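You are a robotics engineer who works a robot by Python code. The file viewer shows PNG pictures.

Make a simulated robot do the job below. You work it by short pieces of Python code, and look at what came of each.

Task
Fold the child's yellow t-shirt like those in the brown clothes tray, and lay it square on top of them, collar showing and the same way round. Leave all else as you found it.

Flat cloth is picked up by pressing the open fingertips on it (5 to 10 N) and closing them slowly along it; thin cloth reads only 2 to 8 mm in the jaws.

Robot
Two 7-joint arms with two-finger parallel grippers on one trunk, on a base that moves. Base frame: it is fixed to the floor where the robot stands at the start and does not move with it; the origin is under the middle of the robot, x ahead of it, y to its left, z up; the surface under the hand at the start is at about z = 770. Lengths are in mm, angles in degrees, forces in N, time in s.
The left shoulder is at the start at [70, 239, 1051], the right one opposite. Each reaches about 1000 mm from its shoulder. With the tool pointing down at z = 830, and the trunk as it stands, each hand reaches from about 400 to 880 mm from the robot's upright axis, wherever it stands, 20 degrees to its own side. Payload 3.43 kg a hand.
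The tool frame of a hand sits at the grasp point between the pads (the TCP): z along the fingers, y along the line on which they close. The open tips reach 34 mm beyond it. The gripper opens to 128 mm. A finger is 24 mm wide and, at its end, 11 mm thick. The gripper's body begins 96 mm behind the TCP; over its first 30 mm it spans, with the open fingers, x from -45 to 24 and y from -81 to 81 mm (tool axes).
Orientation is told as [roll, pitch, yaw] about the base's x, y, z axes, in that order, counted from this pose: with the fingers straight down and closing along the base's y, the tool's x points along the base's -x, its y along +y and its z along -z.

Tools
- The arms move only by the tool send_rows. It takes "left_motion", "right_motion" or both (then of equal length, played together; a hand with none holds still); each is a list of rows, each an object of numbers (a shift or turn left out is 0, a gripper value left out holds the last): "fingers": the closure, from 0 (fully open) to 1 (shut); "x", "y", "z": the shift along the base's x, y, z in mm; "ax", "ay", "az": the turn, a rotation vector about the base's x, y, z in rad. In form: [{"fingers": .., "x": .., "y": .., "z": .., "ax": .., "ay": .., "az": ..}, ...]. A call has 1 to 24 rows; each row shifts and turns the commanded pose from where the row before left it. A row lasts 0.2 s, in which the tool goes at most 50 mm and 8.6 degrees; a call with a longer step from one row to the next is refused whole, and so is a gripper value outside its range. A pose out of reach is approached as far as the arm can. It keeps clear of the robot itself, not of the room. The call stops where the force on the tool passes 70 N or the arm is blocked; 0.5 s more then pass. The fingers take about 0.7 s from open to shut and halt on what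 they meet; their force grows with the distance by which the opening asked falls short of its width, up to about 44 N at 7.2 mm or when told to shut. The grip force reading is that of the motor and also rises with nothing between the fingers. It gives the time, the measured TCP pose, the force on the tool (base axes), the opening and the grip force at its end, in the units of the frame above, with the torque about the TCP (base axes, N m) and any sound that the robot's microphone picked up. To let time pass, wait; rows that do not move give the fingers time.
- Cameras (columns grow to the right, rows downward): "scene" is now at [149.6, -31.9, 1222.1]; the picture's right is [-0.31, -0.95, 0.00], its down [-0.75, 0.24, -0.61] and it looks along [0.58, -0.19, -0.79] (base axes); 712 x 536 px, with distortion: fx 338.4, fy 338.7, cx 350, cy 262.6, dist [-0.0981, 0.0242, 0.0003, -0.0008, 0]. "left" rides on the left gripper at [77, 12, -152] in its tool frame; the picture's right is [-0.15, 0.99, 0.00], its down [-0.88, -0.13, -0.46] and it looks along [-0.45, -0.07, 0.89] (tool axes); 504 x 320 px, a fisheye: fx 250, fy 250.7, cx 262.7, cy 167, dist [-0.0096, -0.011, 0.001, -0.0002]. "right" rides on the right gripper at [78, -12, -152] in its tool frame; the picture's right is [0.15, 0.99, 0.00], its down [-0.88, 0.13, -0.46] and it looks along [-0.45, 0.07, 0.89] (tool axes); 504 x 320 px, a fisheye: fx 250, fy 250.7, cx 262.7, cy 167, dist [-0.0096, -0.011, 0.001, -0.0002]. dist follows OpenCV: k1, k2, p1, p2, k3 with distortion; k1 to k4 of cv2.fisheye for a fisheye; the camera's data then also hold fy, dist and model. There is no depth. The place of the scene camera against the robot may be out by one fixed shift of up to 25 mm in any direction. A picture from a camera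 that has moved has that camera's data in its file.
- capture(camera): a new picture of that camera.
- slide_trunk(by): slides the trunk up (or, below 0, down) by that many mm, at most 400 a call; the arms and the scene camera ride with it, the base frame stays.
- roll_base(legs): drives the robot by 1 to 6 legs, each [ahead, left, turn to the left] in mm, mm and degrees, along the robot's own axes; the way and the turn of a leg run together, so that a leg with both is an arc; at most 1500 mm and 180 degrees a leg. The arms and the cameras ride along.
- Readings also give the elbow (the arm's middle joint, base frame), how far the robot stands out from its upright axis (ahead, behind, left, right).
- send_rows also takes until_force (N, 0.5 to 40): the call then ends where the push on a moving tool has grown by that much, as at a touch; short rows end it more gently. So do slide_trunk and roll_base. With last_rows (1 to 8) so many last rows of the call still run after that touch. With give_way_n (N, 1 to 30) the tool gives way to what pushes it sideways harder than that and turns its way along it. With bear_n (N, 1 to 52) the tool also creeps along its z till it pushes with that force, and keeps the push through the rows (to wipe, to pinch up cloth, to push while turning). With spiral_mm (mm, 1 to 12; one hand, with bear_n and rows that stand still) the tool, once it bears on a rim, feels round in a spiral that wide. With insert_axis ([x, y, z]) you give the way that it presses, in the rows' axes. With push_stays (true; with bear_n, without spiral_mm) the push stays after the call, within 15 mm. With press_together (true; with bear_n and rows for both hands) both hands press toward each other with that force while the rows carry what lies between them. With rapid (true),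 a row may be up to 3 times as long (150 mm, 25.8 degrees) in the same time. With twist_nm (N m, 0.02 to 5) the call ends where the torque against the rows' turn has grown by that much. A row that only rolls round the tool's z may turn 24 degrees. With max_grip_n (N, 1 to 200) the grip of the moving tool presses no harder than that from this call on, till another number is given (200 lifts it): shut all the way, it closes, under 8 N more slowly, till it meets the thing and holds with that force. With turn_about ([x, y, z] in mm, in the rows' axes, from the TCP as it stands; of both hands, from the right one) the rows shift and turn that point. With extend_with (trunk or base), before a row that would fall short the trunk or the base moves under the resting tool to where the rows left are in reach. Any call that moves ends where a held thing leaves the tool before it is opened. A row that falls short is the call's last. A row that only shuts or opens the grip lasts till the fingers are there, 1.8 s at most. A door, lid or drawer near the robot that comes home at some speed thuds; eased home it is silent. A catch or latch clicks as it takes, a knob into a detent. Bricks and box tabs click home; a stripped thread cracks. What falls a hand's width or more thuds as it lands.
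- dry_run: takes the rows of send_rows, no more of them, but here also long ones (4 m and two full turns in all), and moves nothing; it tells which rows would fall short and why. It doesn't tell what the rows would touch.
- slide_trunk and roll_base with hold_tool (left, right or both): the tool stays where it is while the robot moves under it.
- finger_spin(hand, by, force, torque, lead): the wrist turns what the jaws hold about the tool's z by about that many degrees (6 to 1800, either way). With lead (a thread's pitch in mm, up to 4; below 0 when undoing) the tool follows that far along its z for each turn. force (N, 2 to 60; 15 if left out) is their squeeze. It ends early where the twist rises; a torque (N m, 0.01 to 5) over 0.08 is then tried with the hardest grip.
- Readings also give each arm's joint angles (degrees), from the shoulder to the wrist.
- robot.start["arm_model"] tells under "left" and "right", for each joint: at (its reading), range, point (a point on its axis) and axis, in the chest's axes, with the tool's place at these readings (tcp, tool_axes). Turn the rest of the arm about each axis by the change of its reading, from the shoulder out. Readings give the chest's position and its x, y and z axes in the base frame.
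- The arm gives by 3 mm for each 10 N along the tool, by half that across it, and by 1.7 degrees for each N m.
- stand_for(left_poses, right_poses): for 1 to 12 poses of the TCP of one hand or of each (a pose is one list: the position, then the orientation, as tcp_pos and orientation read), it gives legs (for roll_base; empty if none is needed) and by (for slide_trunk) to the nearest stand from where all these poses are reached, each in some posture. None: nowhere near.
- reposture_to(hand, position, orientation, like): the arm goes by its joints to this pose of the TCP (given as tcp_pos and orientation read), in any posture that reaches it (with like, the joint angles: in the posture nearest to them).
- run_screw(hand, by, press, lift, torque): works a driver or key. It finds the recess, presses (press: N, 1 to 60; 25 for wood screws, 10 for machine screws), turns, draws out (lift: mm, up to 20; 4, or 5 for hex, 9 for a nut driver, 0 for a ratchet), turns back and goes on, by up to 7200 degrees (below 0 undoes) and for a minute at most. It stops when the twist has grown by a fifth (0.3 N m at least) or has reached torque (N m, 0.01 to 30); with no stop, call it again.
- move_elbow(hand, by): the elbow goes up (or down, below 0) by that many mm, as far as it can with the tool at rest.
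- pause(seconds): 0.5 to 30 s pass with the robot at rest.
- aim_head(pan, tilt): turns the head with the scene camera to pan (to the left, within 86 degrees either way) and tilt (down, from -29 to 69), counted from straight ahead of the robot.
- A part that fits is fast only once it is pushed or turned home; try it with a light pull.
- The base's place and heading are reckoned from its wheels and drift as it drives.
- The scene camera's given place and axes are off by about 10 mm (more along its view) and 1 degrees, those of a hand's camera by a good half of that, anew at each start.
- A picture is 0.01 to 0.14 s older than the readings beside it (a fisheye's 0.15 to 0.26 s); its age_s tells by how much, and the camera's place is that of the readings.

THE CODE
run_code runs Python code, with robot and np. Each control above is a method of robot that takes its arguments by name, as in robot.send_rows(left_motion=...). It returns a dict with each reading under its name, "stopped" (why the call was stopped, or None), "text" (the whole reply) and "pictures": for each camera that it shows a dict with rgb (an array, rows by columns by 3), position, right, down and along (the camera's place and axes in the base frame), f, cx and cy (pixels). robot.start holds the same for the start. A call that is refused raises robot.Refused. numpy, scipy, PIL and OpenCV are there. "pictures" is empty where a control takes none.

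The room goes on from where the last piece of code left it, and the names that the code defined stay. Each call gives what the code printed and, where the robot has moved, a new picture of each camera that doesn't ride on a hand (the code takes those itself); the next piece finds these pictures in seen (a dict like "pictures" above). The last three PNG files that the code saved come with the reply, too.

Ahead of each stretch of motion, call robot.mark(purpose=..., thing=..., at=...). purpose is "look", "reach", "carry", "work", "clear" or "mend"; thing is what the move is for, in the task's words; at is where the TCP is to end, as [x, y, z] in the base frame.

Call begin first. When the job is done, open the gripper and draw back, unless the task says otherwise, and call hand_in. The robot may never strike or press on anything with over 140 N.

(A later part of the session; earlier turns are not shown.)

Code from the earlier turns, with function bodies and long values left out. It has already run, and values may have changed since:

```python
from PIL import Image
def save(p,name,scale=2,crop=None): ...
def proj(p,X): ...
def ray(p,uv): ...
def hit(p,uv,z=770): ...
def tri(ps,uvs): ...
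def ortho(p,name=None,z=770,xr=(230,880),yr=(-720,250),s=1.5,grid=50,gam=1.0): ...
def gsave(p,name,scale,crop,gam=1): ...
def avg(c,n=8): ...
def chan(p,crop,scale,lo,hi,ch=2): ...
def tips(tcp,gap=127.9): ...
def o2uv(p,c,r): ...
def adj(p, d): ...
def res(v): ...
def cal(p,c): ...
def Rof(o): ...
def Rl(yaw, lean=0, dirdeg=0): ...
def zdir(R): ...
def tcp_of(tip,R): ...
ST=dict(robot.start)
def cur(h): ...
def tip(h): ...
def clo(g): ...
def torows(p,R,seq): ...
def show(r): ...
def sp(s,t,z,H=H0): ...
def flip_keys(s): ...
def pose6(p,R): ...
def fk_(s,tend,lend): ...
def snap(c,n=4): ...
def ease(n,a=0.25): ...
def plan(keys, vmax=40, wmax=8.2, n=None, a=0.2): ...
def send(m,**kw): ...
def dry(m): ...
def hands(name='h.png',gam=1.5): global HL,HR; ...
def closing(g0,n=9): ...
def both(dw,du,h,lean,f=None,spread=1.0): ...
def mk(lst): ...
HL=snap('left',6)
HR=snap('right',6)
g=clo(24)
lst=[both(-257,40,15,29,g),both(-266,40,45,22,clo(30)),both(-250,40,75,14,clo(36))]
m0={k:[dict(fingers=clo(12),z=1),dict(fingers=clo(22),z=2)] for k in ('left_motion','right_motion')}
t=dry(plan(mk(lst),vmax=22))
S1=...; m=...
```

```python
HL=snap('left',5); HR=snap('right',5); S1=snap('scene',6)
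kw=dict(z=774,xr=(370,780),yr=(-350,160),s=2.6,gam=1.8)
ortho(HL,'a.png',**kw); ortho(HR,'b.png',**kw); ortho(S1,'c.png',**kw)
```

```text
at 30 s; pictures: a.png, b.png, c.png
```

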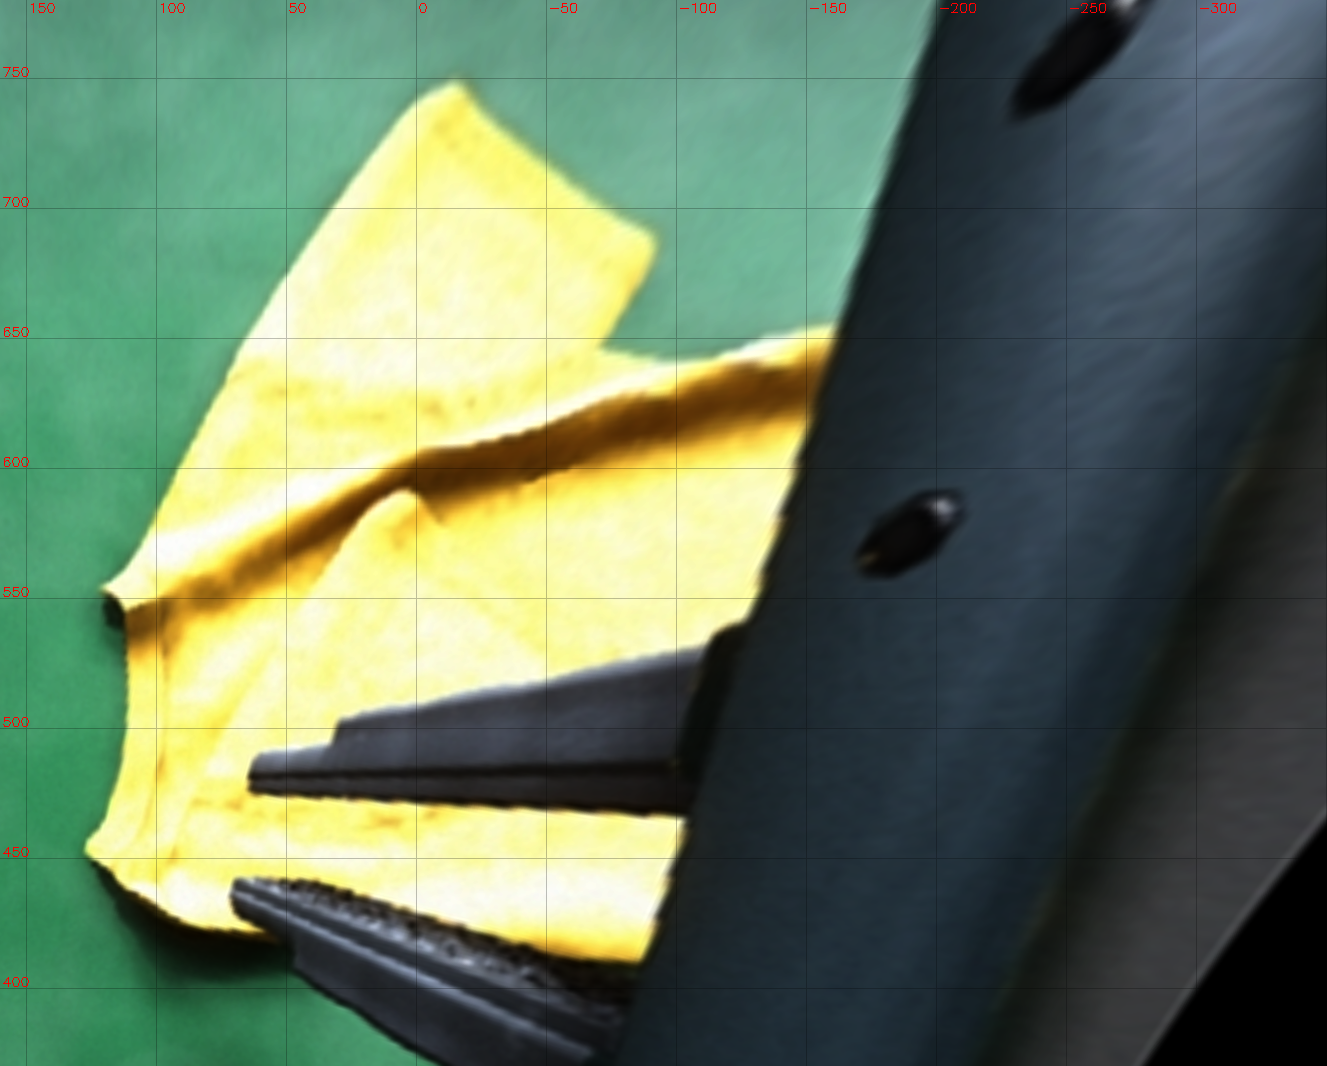

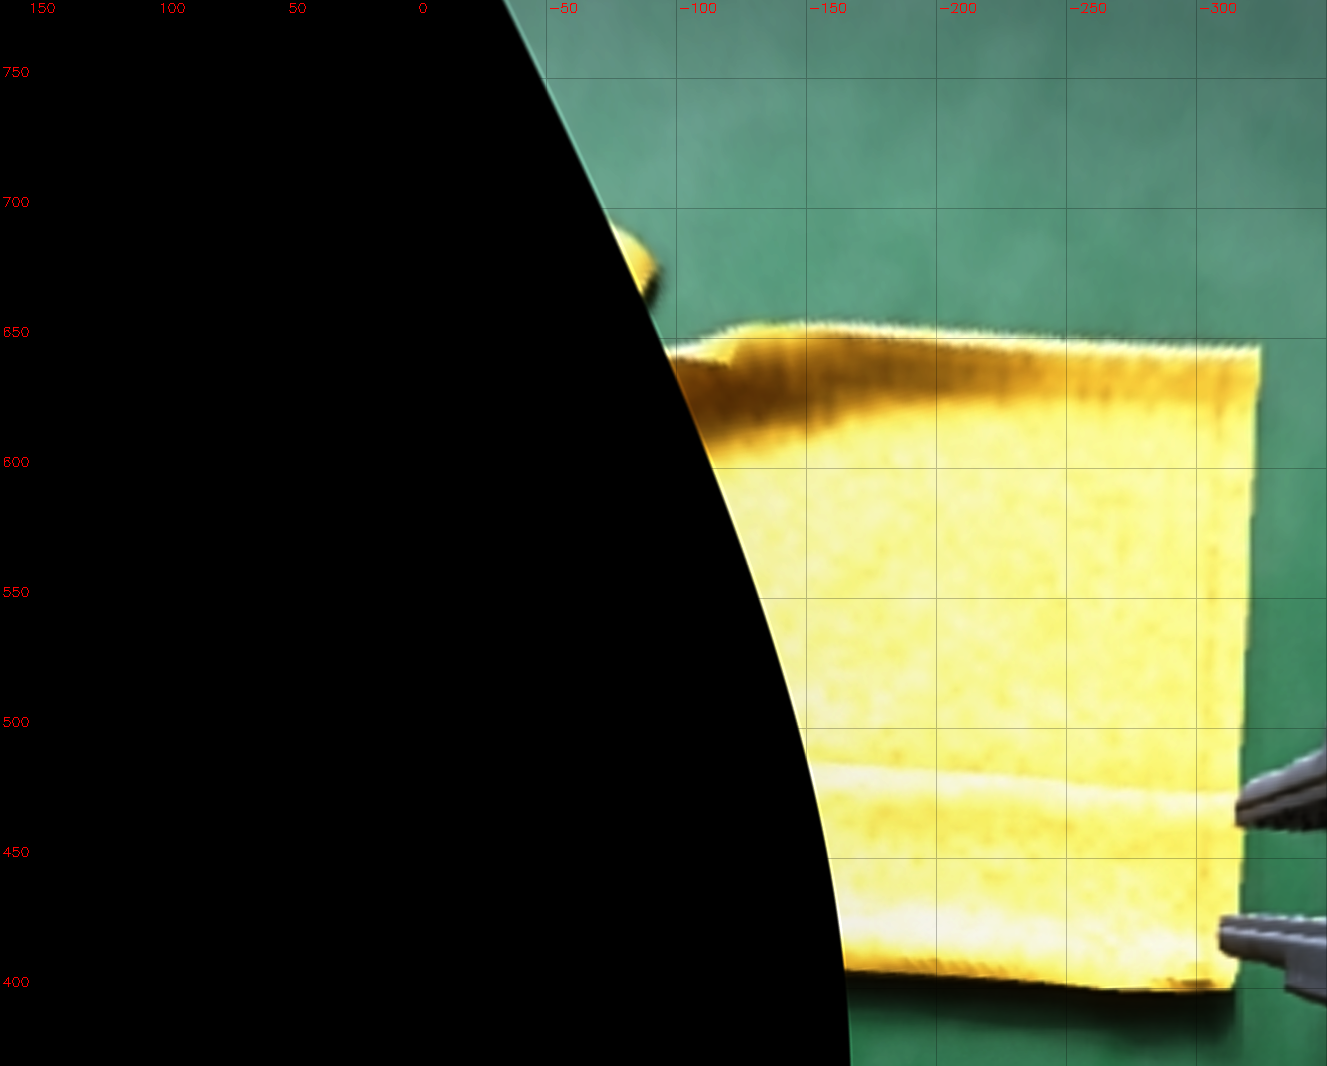

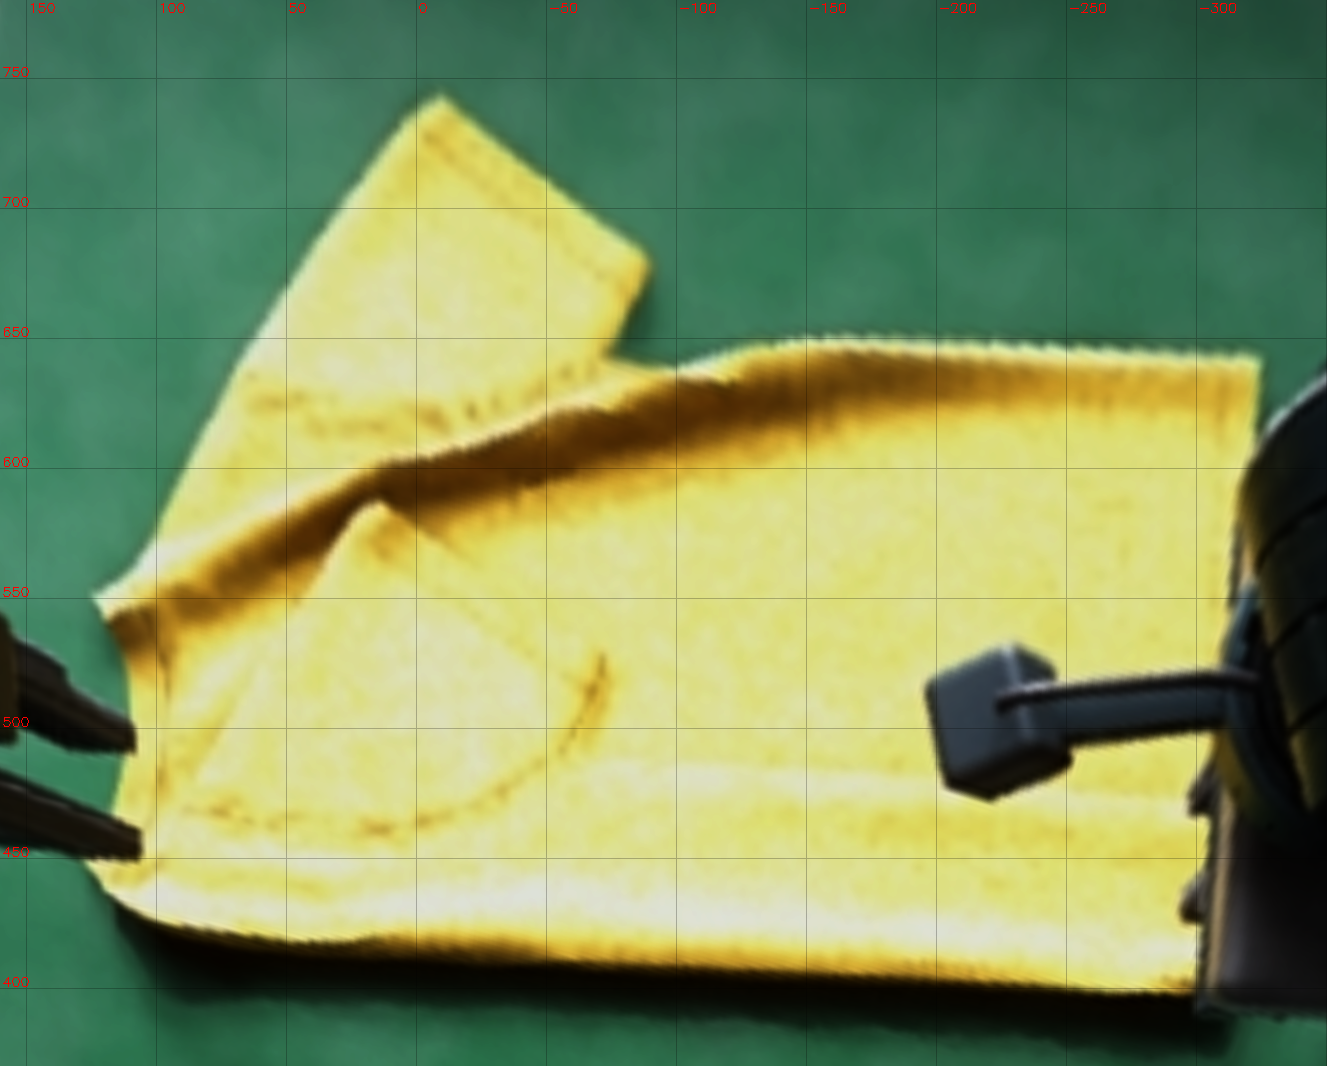

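```python
Rv=Rl(-93.3)
m=plan({'left':[((620,15,835),Rl(-93.3,3,-3),None),((702,-24,792),Rv,clo(41))],'right':[((560,-300,835),Rl(-93.3,3,-3),None),((630,-302,800),Rv,clo(45))]},vmax=40)
t=dry(m)
if 'every row' in t:
    robot.mark(purpose="reach",thing="yellow t-shirt, far sleeve and hem corner",at=[702,-24,807])
    r=send(m); hands()
    a=ortho(HL,None,z=774,xr=(600,800),yr=(-120,80),s=3,gam=2); b=ortho(HR,None,z=774,xr=(530,730),yr=(-400,-200),s=3,gam=2)
    Image.fromarray(np.hstack([a,b])).save('a.png')
```

```text
8 rows: every row is in reach
time 33.8; left_tcp_pos [702.3, -24.1, 825.5]; left_orientation [0.3, 0.3, -93.3]; left_ft_force [-0.7, -0.3, 0.3]; left_finger_gap 40.1; left_grip_force 0.1; right_tcp_pos [630.5, -301.7, 834.1]; right_orientation [-0.1, 0.0, -92.9]; right_ft_force [0.8, 0.7, -0.4]; right_finger_gap 46.3; right_grip_force 0.0; stopped None;
at 34 s; pictures: scene, h.png, a.png
```

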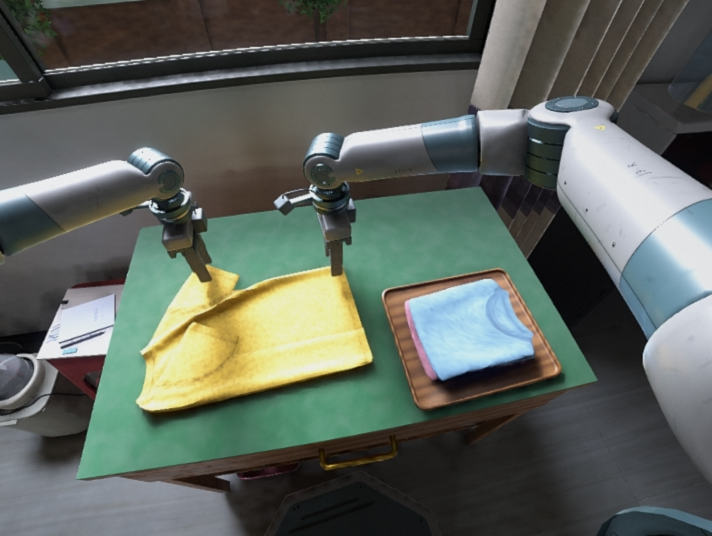

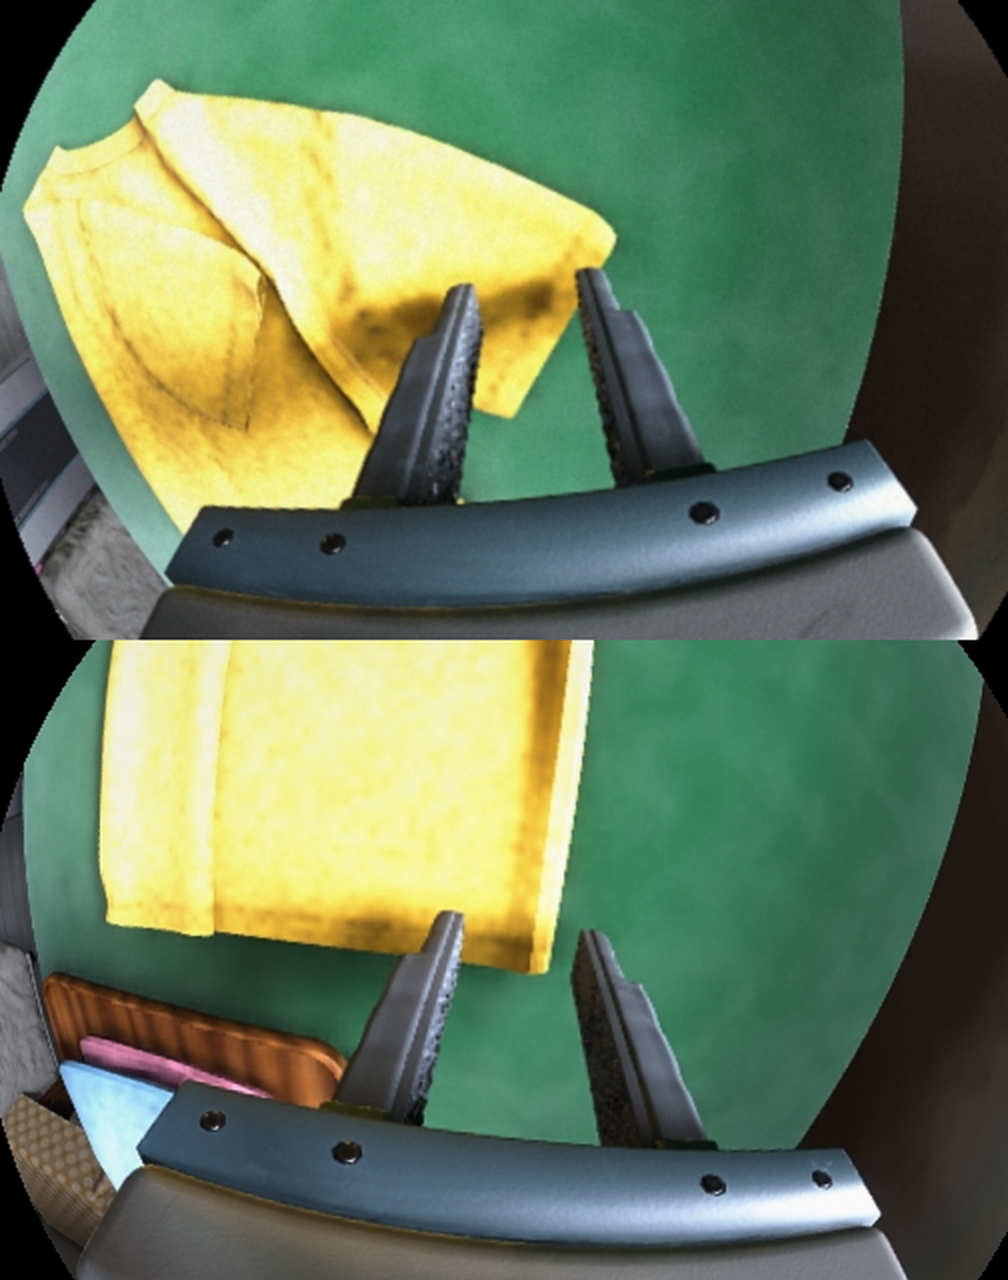

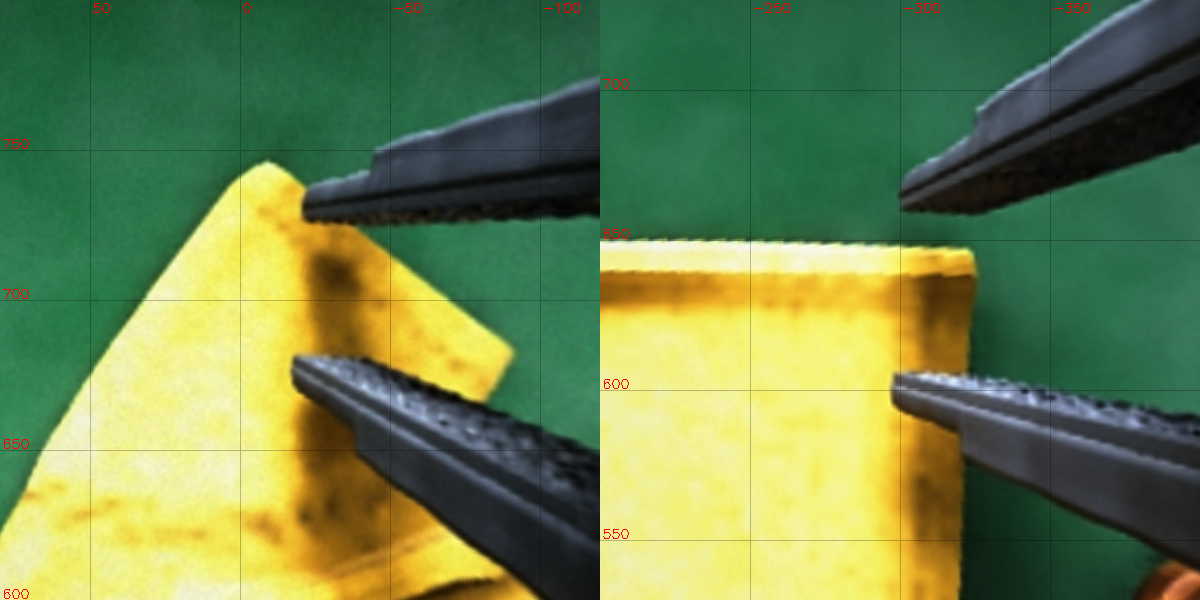

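```python
r=robot.send_rows(left_motion=[dict(x=2,z=-10),dict(z=-5)],right_motion=[dict(x=1,z=-16),dict(z=-7.5)]); ST.update(r)
r=robot.send_rows(left_motion=[{}]*4,right_motion=[{}]*4,bear_n=7); ST.update(r); show(r)
cl=closing(40,8); cr=closing(46,8)
for q in cr[:8]: q['x']=-2.3
r=robot.send_rows(left_motion=cl,right_motion=cr,bear_n=7); ST.update(r); show(r)
if r['stopped']:
    r=robot.send_rows(left_motion=[dict(fingers=1.0)],right_motion=[dict(fingers=1.0)]); ST.update(r); show(r)
hands(); S1=snap('scene'); ortho(S1,'a.png',z=774,xr=(370,780),yr=(-350,160),s=2.6,gam=1.8)
```

```text
time 35.7; left_tcp_pos [704.3, -24.2, 806.9]; left_orientation [0.4, 0.3, -93.3]; left_ft_force [-1.2, 1.0, 7.6]; left_finger_gap 40.1; left_grip_force 0.0; right_tcp_pos [631.1, -302.3, 806.9]; right_orientation [-0.2, 0.0, -92.8]; right_ft_force [0.9, -0.5, 9.1]; right_finger_gap 46.3; right_grip_force 0.1; stopped None; 
time 37.7; left_tcp_pos [704.2, -25.0, 807.1]; left_orientation [0.5, 0.2, -93.3]; left_ft_force [0.0, 0.5, 7.1]; left_finger_gap 2.9; left_grip_force 44.2; right_tcp_pos [614.7, -301.5, 807.1]; right_orientation [0.1, -0.1, -93.0]; right_ft_force [3.0, 0.4, 7.6]; right_finger_gap 5.5; right_grip_force 4.9; stopped None;
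at 38 s; pictures: scene, h.png, a.png
```

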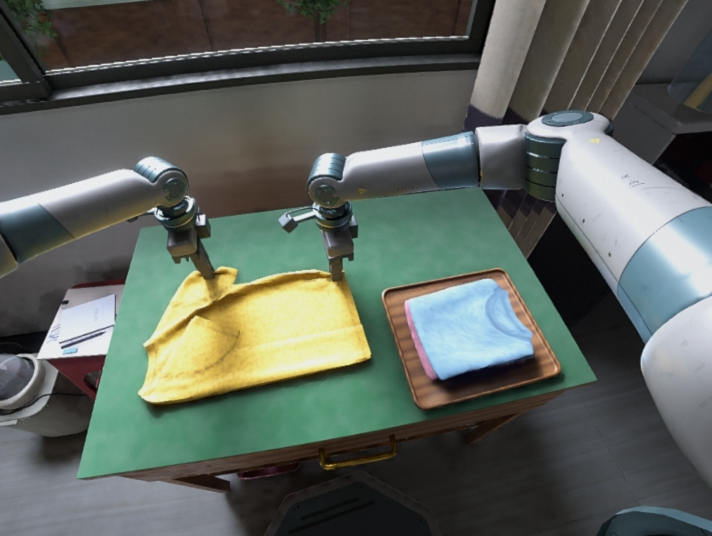

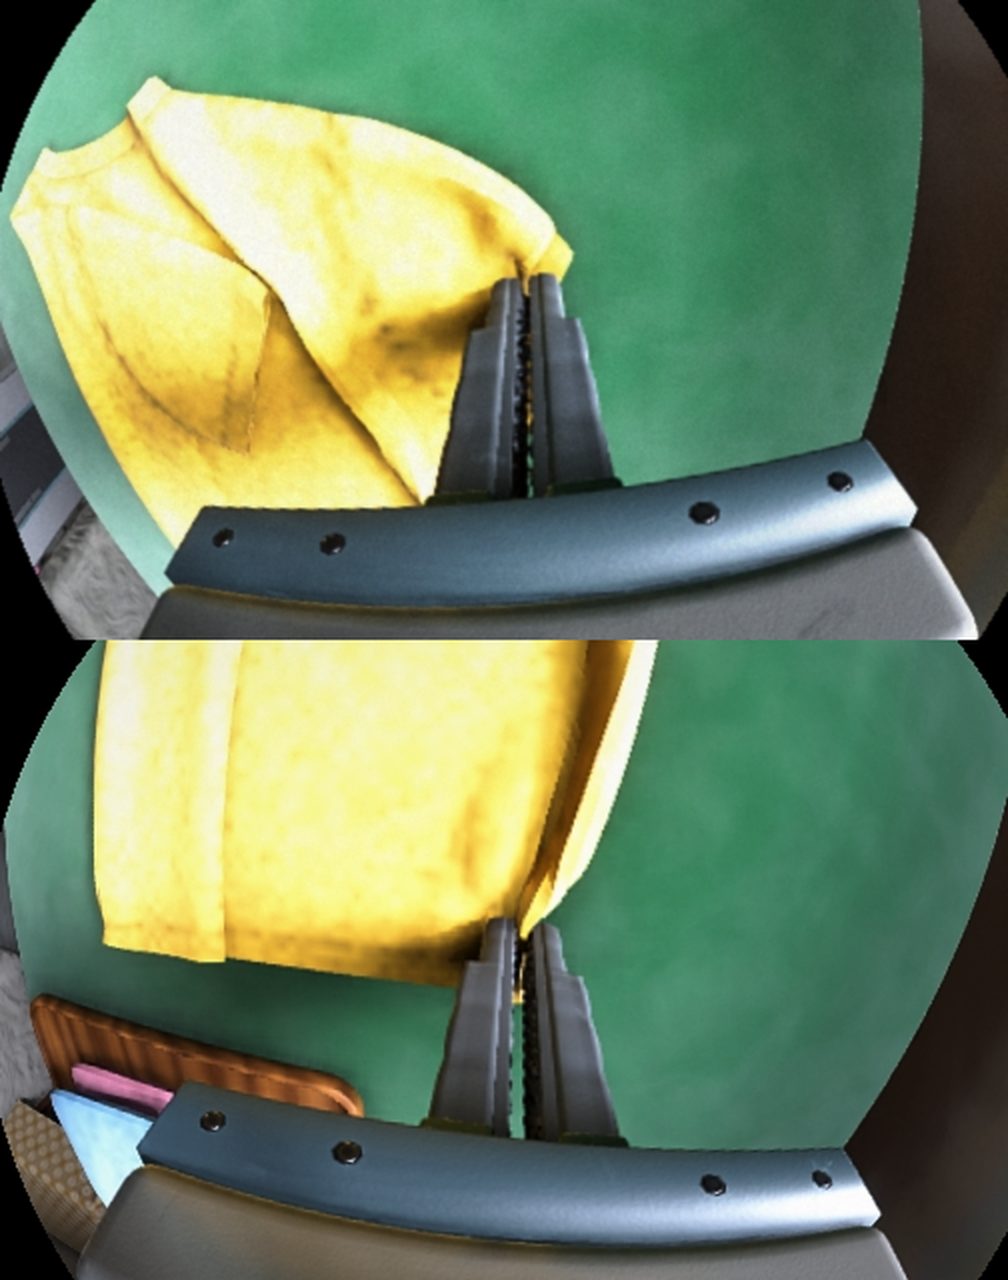

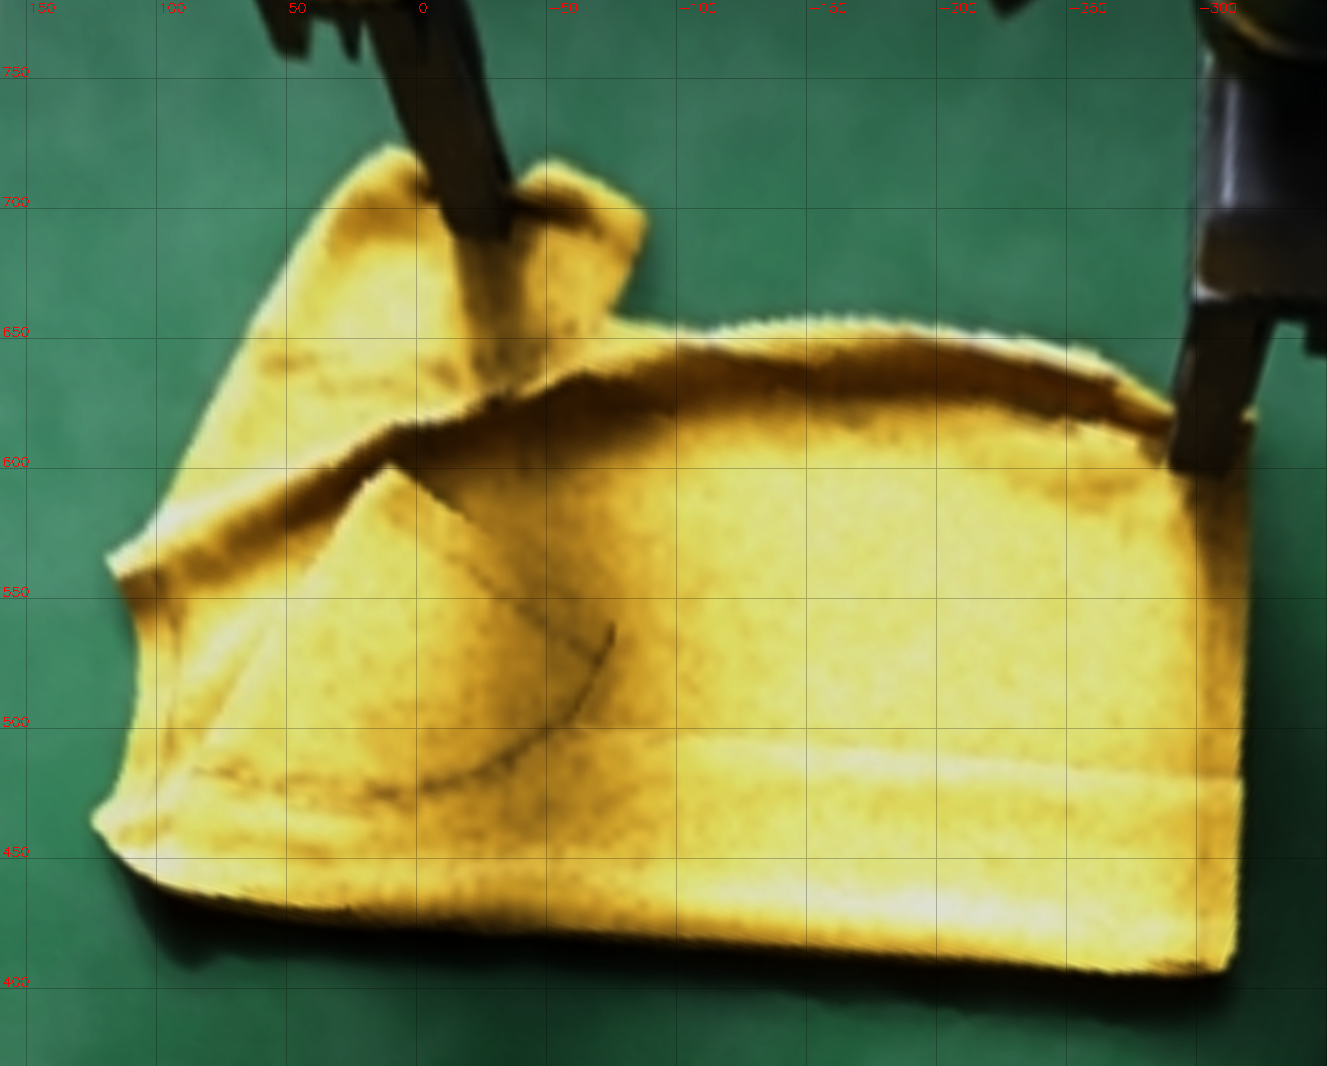

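```python
r=robot.send_rows(right_motion=[dict(fingers=1.0)]); ST.update(r); show(r)
H2=np.array([486,-316.]); U2=np.array([0.075,0.997]); W2=np.array([0.997,-0.075])
def p2(s,t,h): return np.r_[H2+s*U2+t*W2,771+h]
def R2(lean): return Rl(-94.3,lean,-4.3)
robot.mark(purpose="work",thing="yellow t-shirt: fold the far side in",at=[470,10,815])
m=plan({'left':[(p2(315,197,30),R2(0),None),(p2(323,178,72),R2(2),None),(p2(324,135,106),R2(6),None)],
        'right':[(p2(23,126,12),R2(0),None),(p2(22,119,25),R2(2),None),(p2(22,104,36),R2(6),None)]},vmax=22)
r=send(m); hands(); S1=snap('scene'); gsave(S1,'a.png',6,(125,235,385,420),1.6)
```

```text
time 38.0; left_tcp_pos [704.2, -25.0, 807.1]; left_orientation [0.5, 0.2, -93.3]; left_ft_force [-0.3, 0.7, 6.8]; left_finger_gap 2.9; left_grip_force 43.8; right_tcp_pos [614.7, -301.5, 807.1]; right_orientation [0.1, -0.1, -93.0]; right_ft_force [3.0, 0.7, 7.0]; right_finger_gap 5.5; right_grip_force 5.0; stopped None; 
time 39.9; left_tcp_pos [641.6, -1.8, 907.6]; left_orientation [5.4, 0.1, -94.4]; left_ft_force [-0.4, 0.3, 0.1]; left_finger_gap 2.9; left_grip_force 44.2; right_tcp_pos [586.0, -302.5, 837.5]; right_orientation [5.6, 0.0, -94.3]; right_ft_force [1.0, 1.0, 0.5]; right_finger_gap 2.9; right_grip_force 44.0; stopped None;
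at 40 s; pictures: scene, h.png, a.png
```

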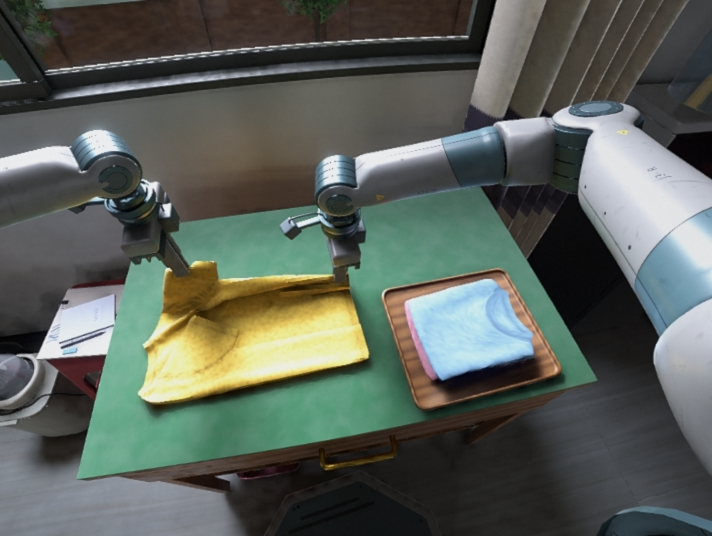

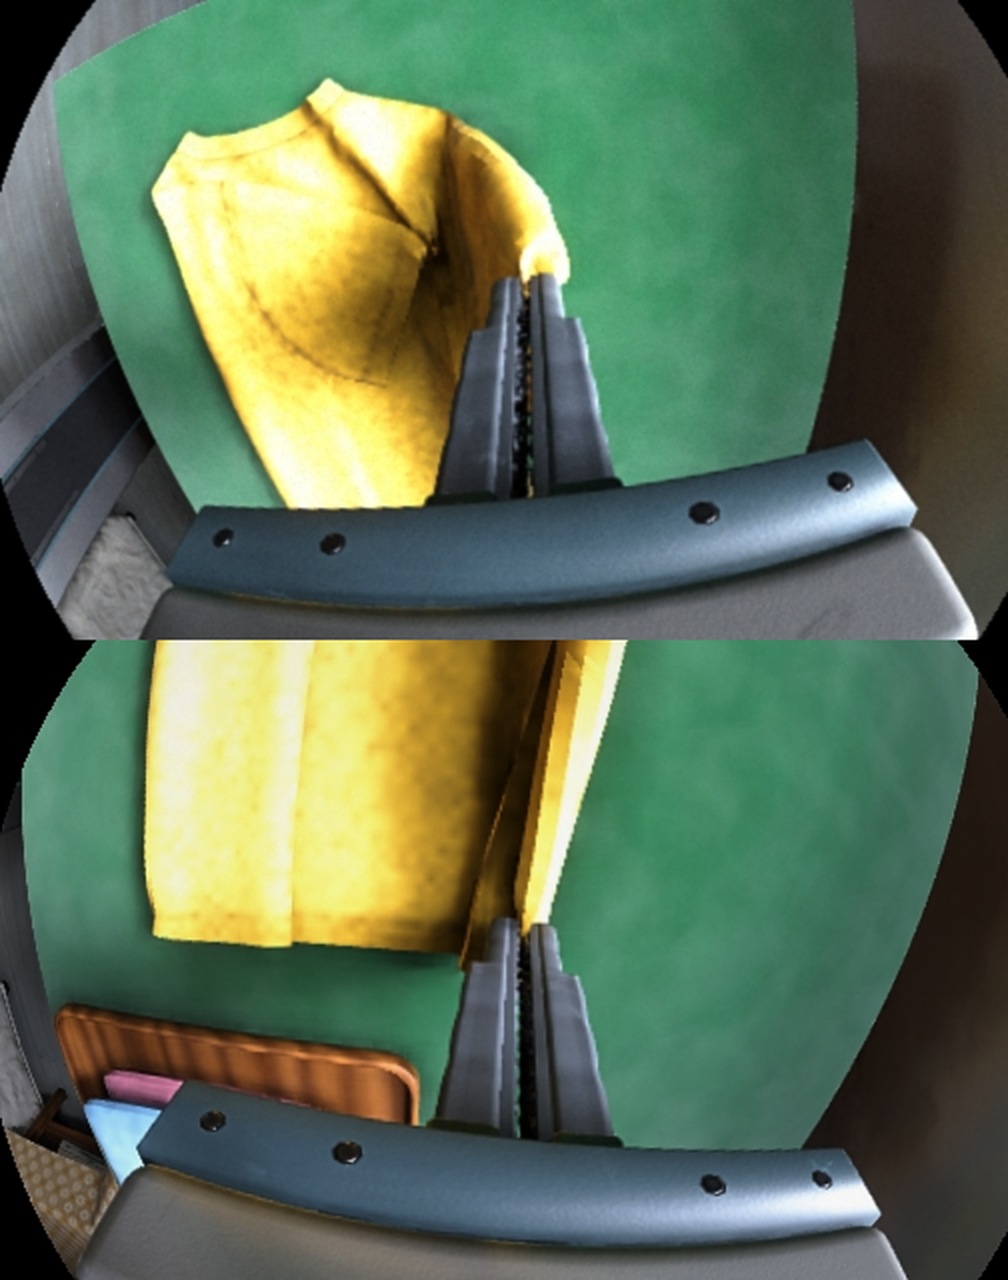

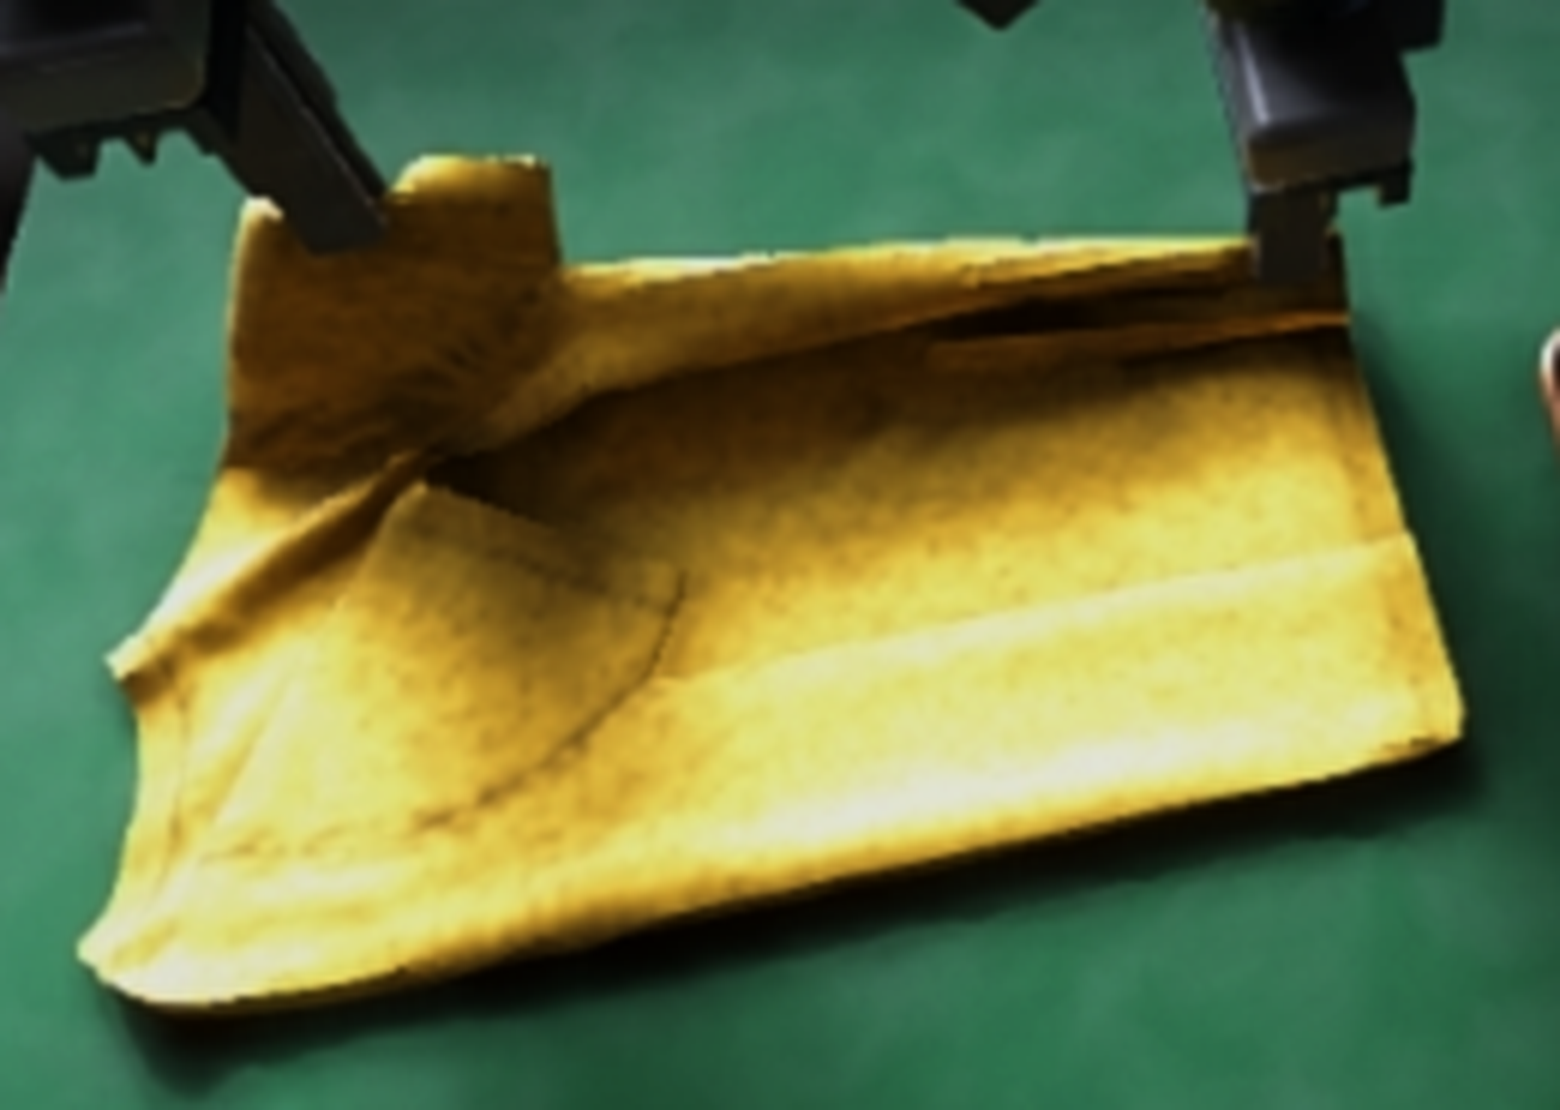

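```python
m=plan({'left':[(p2(324,85,108),R2(14),None),(p2(324,28,76),R2(26),None),(p2(324,-12,22),R2(36),None)],
        'right':[(p2(22,86,39),R2(14),None),(p2(22,66,33),R2(26),None),(p2(22,52,18),R2(36),None)]},vmax=22)
t=dry(m)
if 'every row' in t:
    r=send(m); hands(); S1=snap('scene'); ortho(S1,'a.png',z=778,xr=(370,700),yr=(-350,160),s=2.6,gam=1.6)
```

```text
10 rows: every row is in reach
time 42.8; left_tcp_pos [477.5, 9.2, 821.1]; left_orientation [36.3, 0.1, -94.2]; left_ft_force [0.1, -0.1, 0.9]; left_finger_gap 2.6; left_grip_force 44.1; right_tcp_pos [519.5, -296.0, 816.1]; right_orientation [36.3, 0.1, -94.2]; right_ft_force [-0.3, 1.3, 0.7]; right_finger_gap 2.9; right_grip_force 43.7; stopped None;
at 43 s; pictures: scene, h.png, a.png
```

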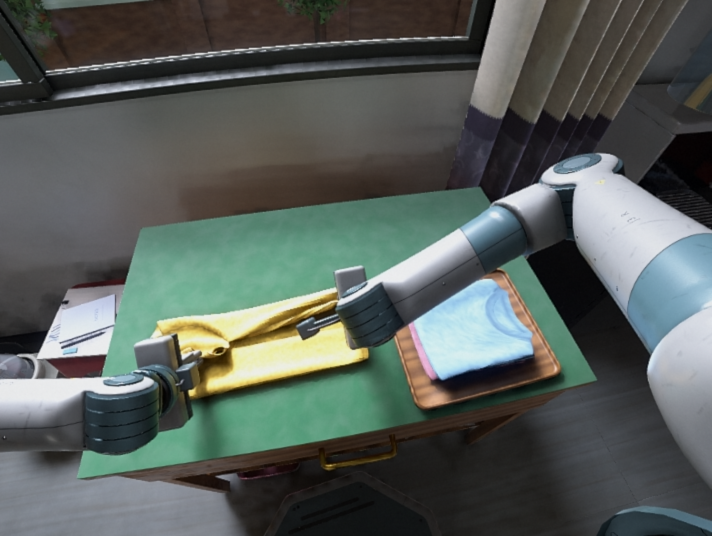

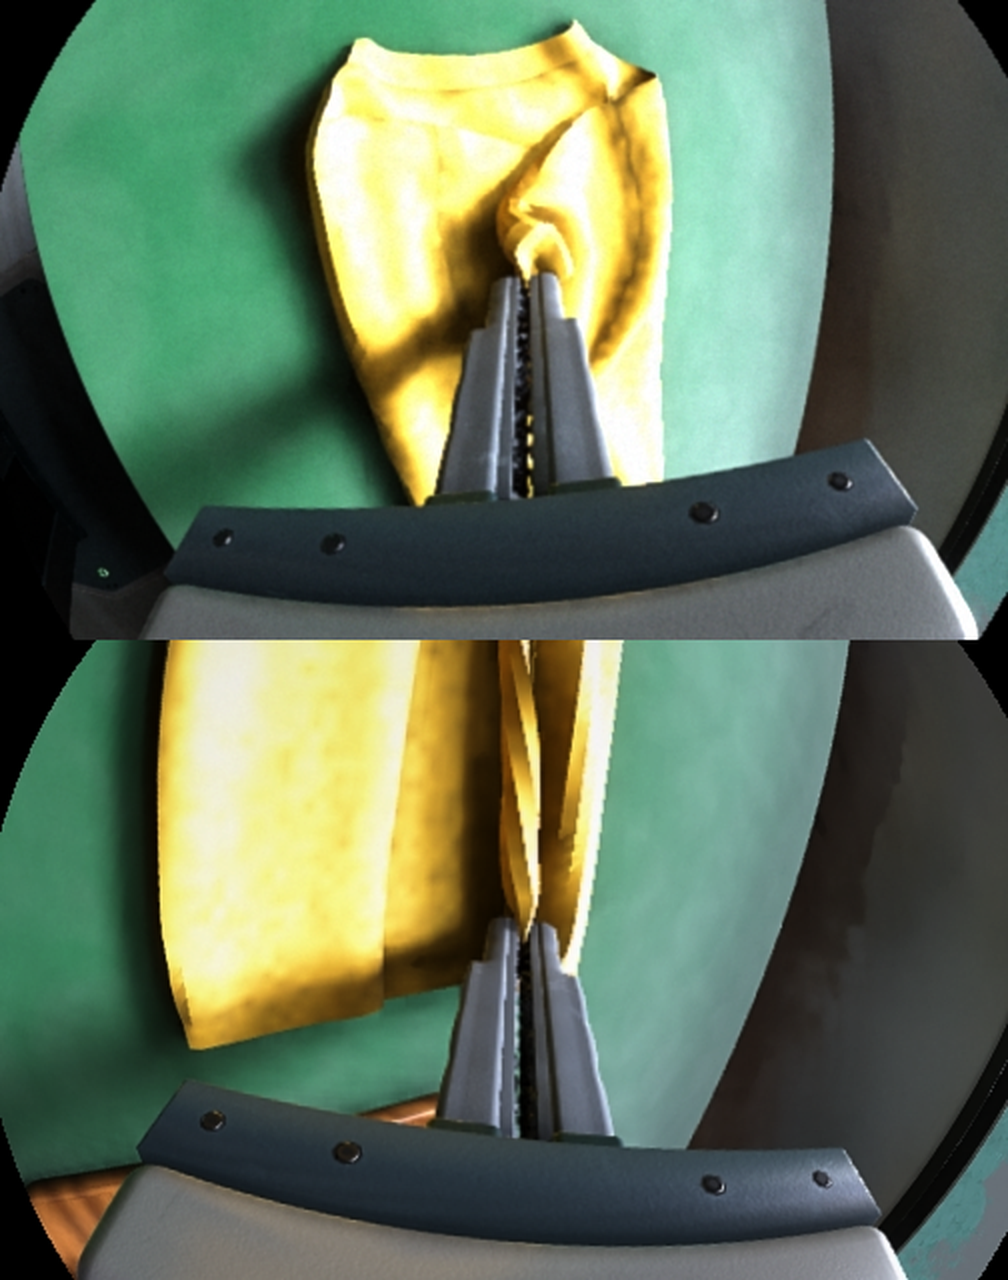

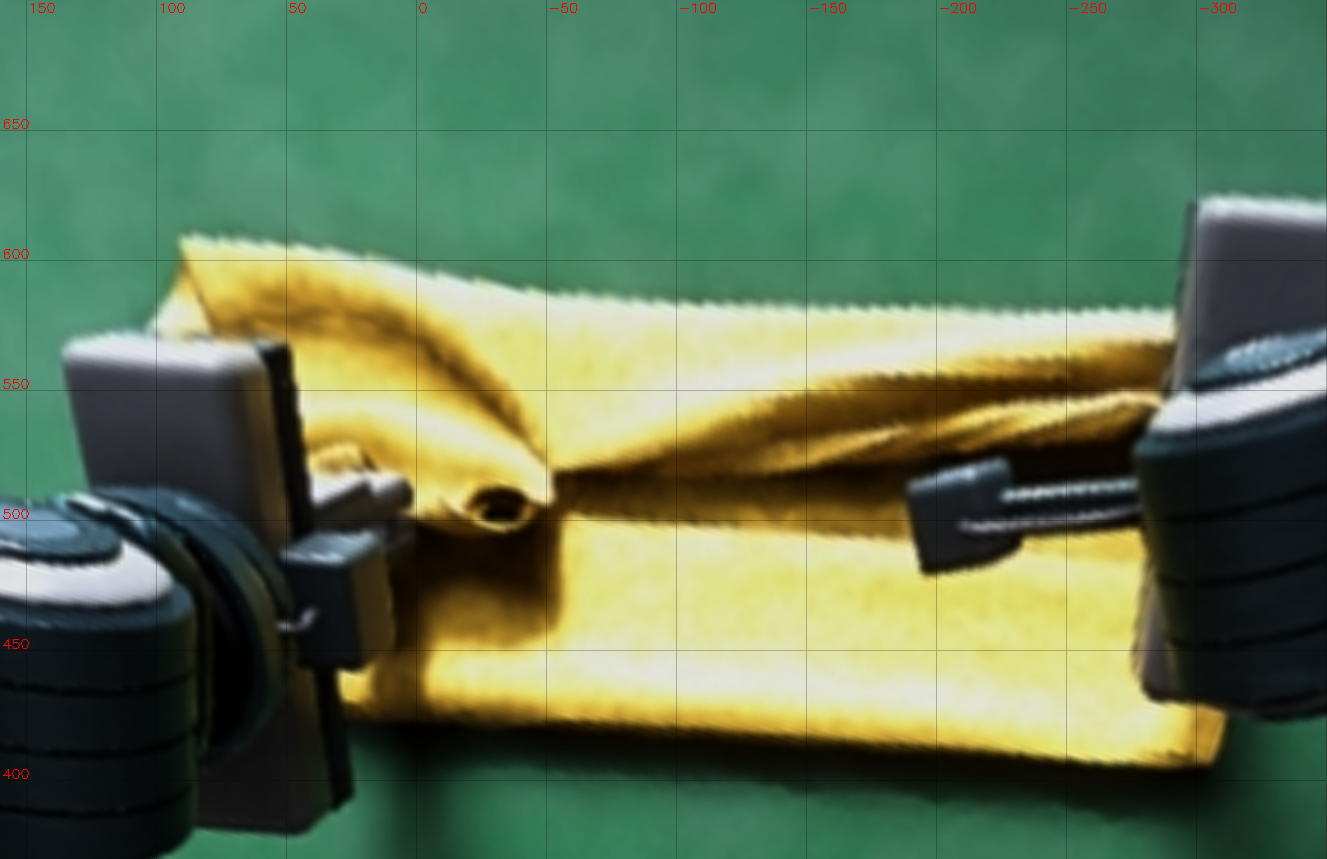

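```python
S1=snap('scene',6); HL=snap('left',4); HR=snap('right',4)
gsave(S1,'a.png',6,(135,270,385,410),1.2)
kw=dict(z=778,xr=(380,650),yr=(-350,160),s=2.6,gam=1.6)
Image.fromarray(np.vstack([ortho(HL,None,**kw),ortho(HR,None,**kw)])).save('b.png')
print(tip('left'),tip('right'),ST['left_joint angles'],ST['right_joint angles'])
```

```text
[497.57789527   7.77352504 793.69848014] [ 539.57789527 -297.42647496  788.69848014] [64.3, 40.4, -109.9, 135.1, 13.5, -86.7, 11.9] [68.3, 35.0, -110.6, 127.7, -160.4, 87.5, 19.4]
at 43 s; pictures: a.png, b.png
```

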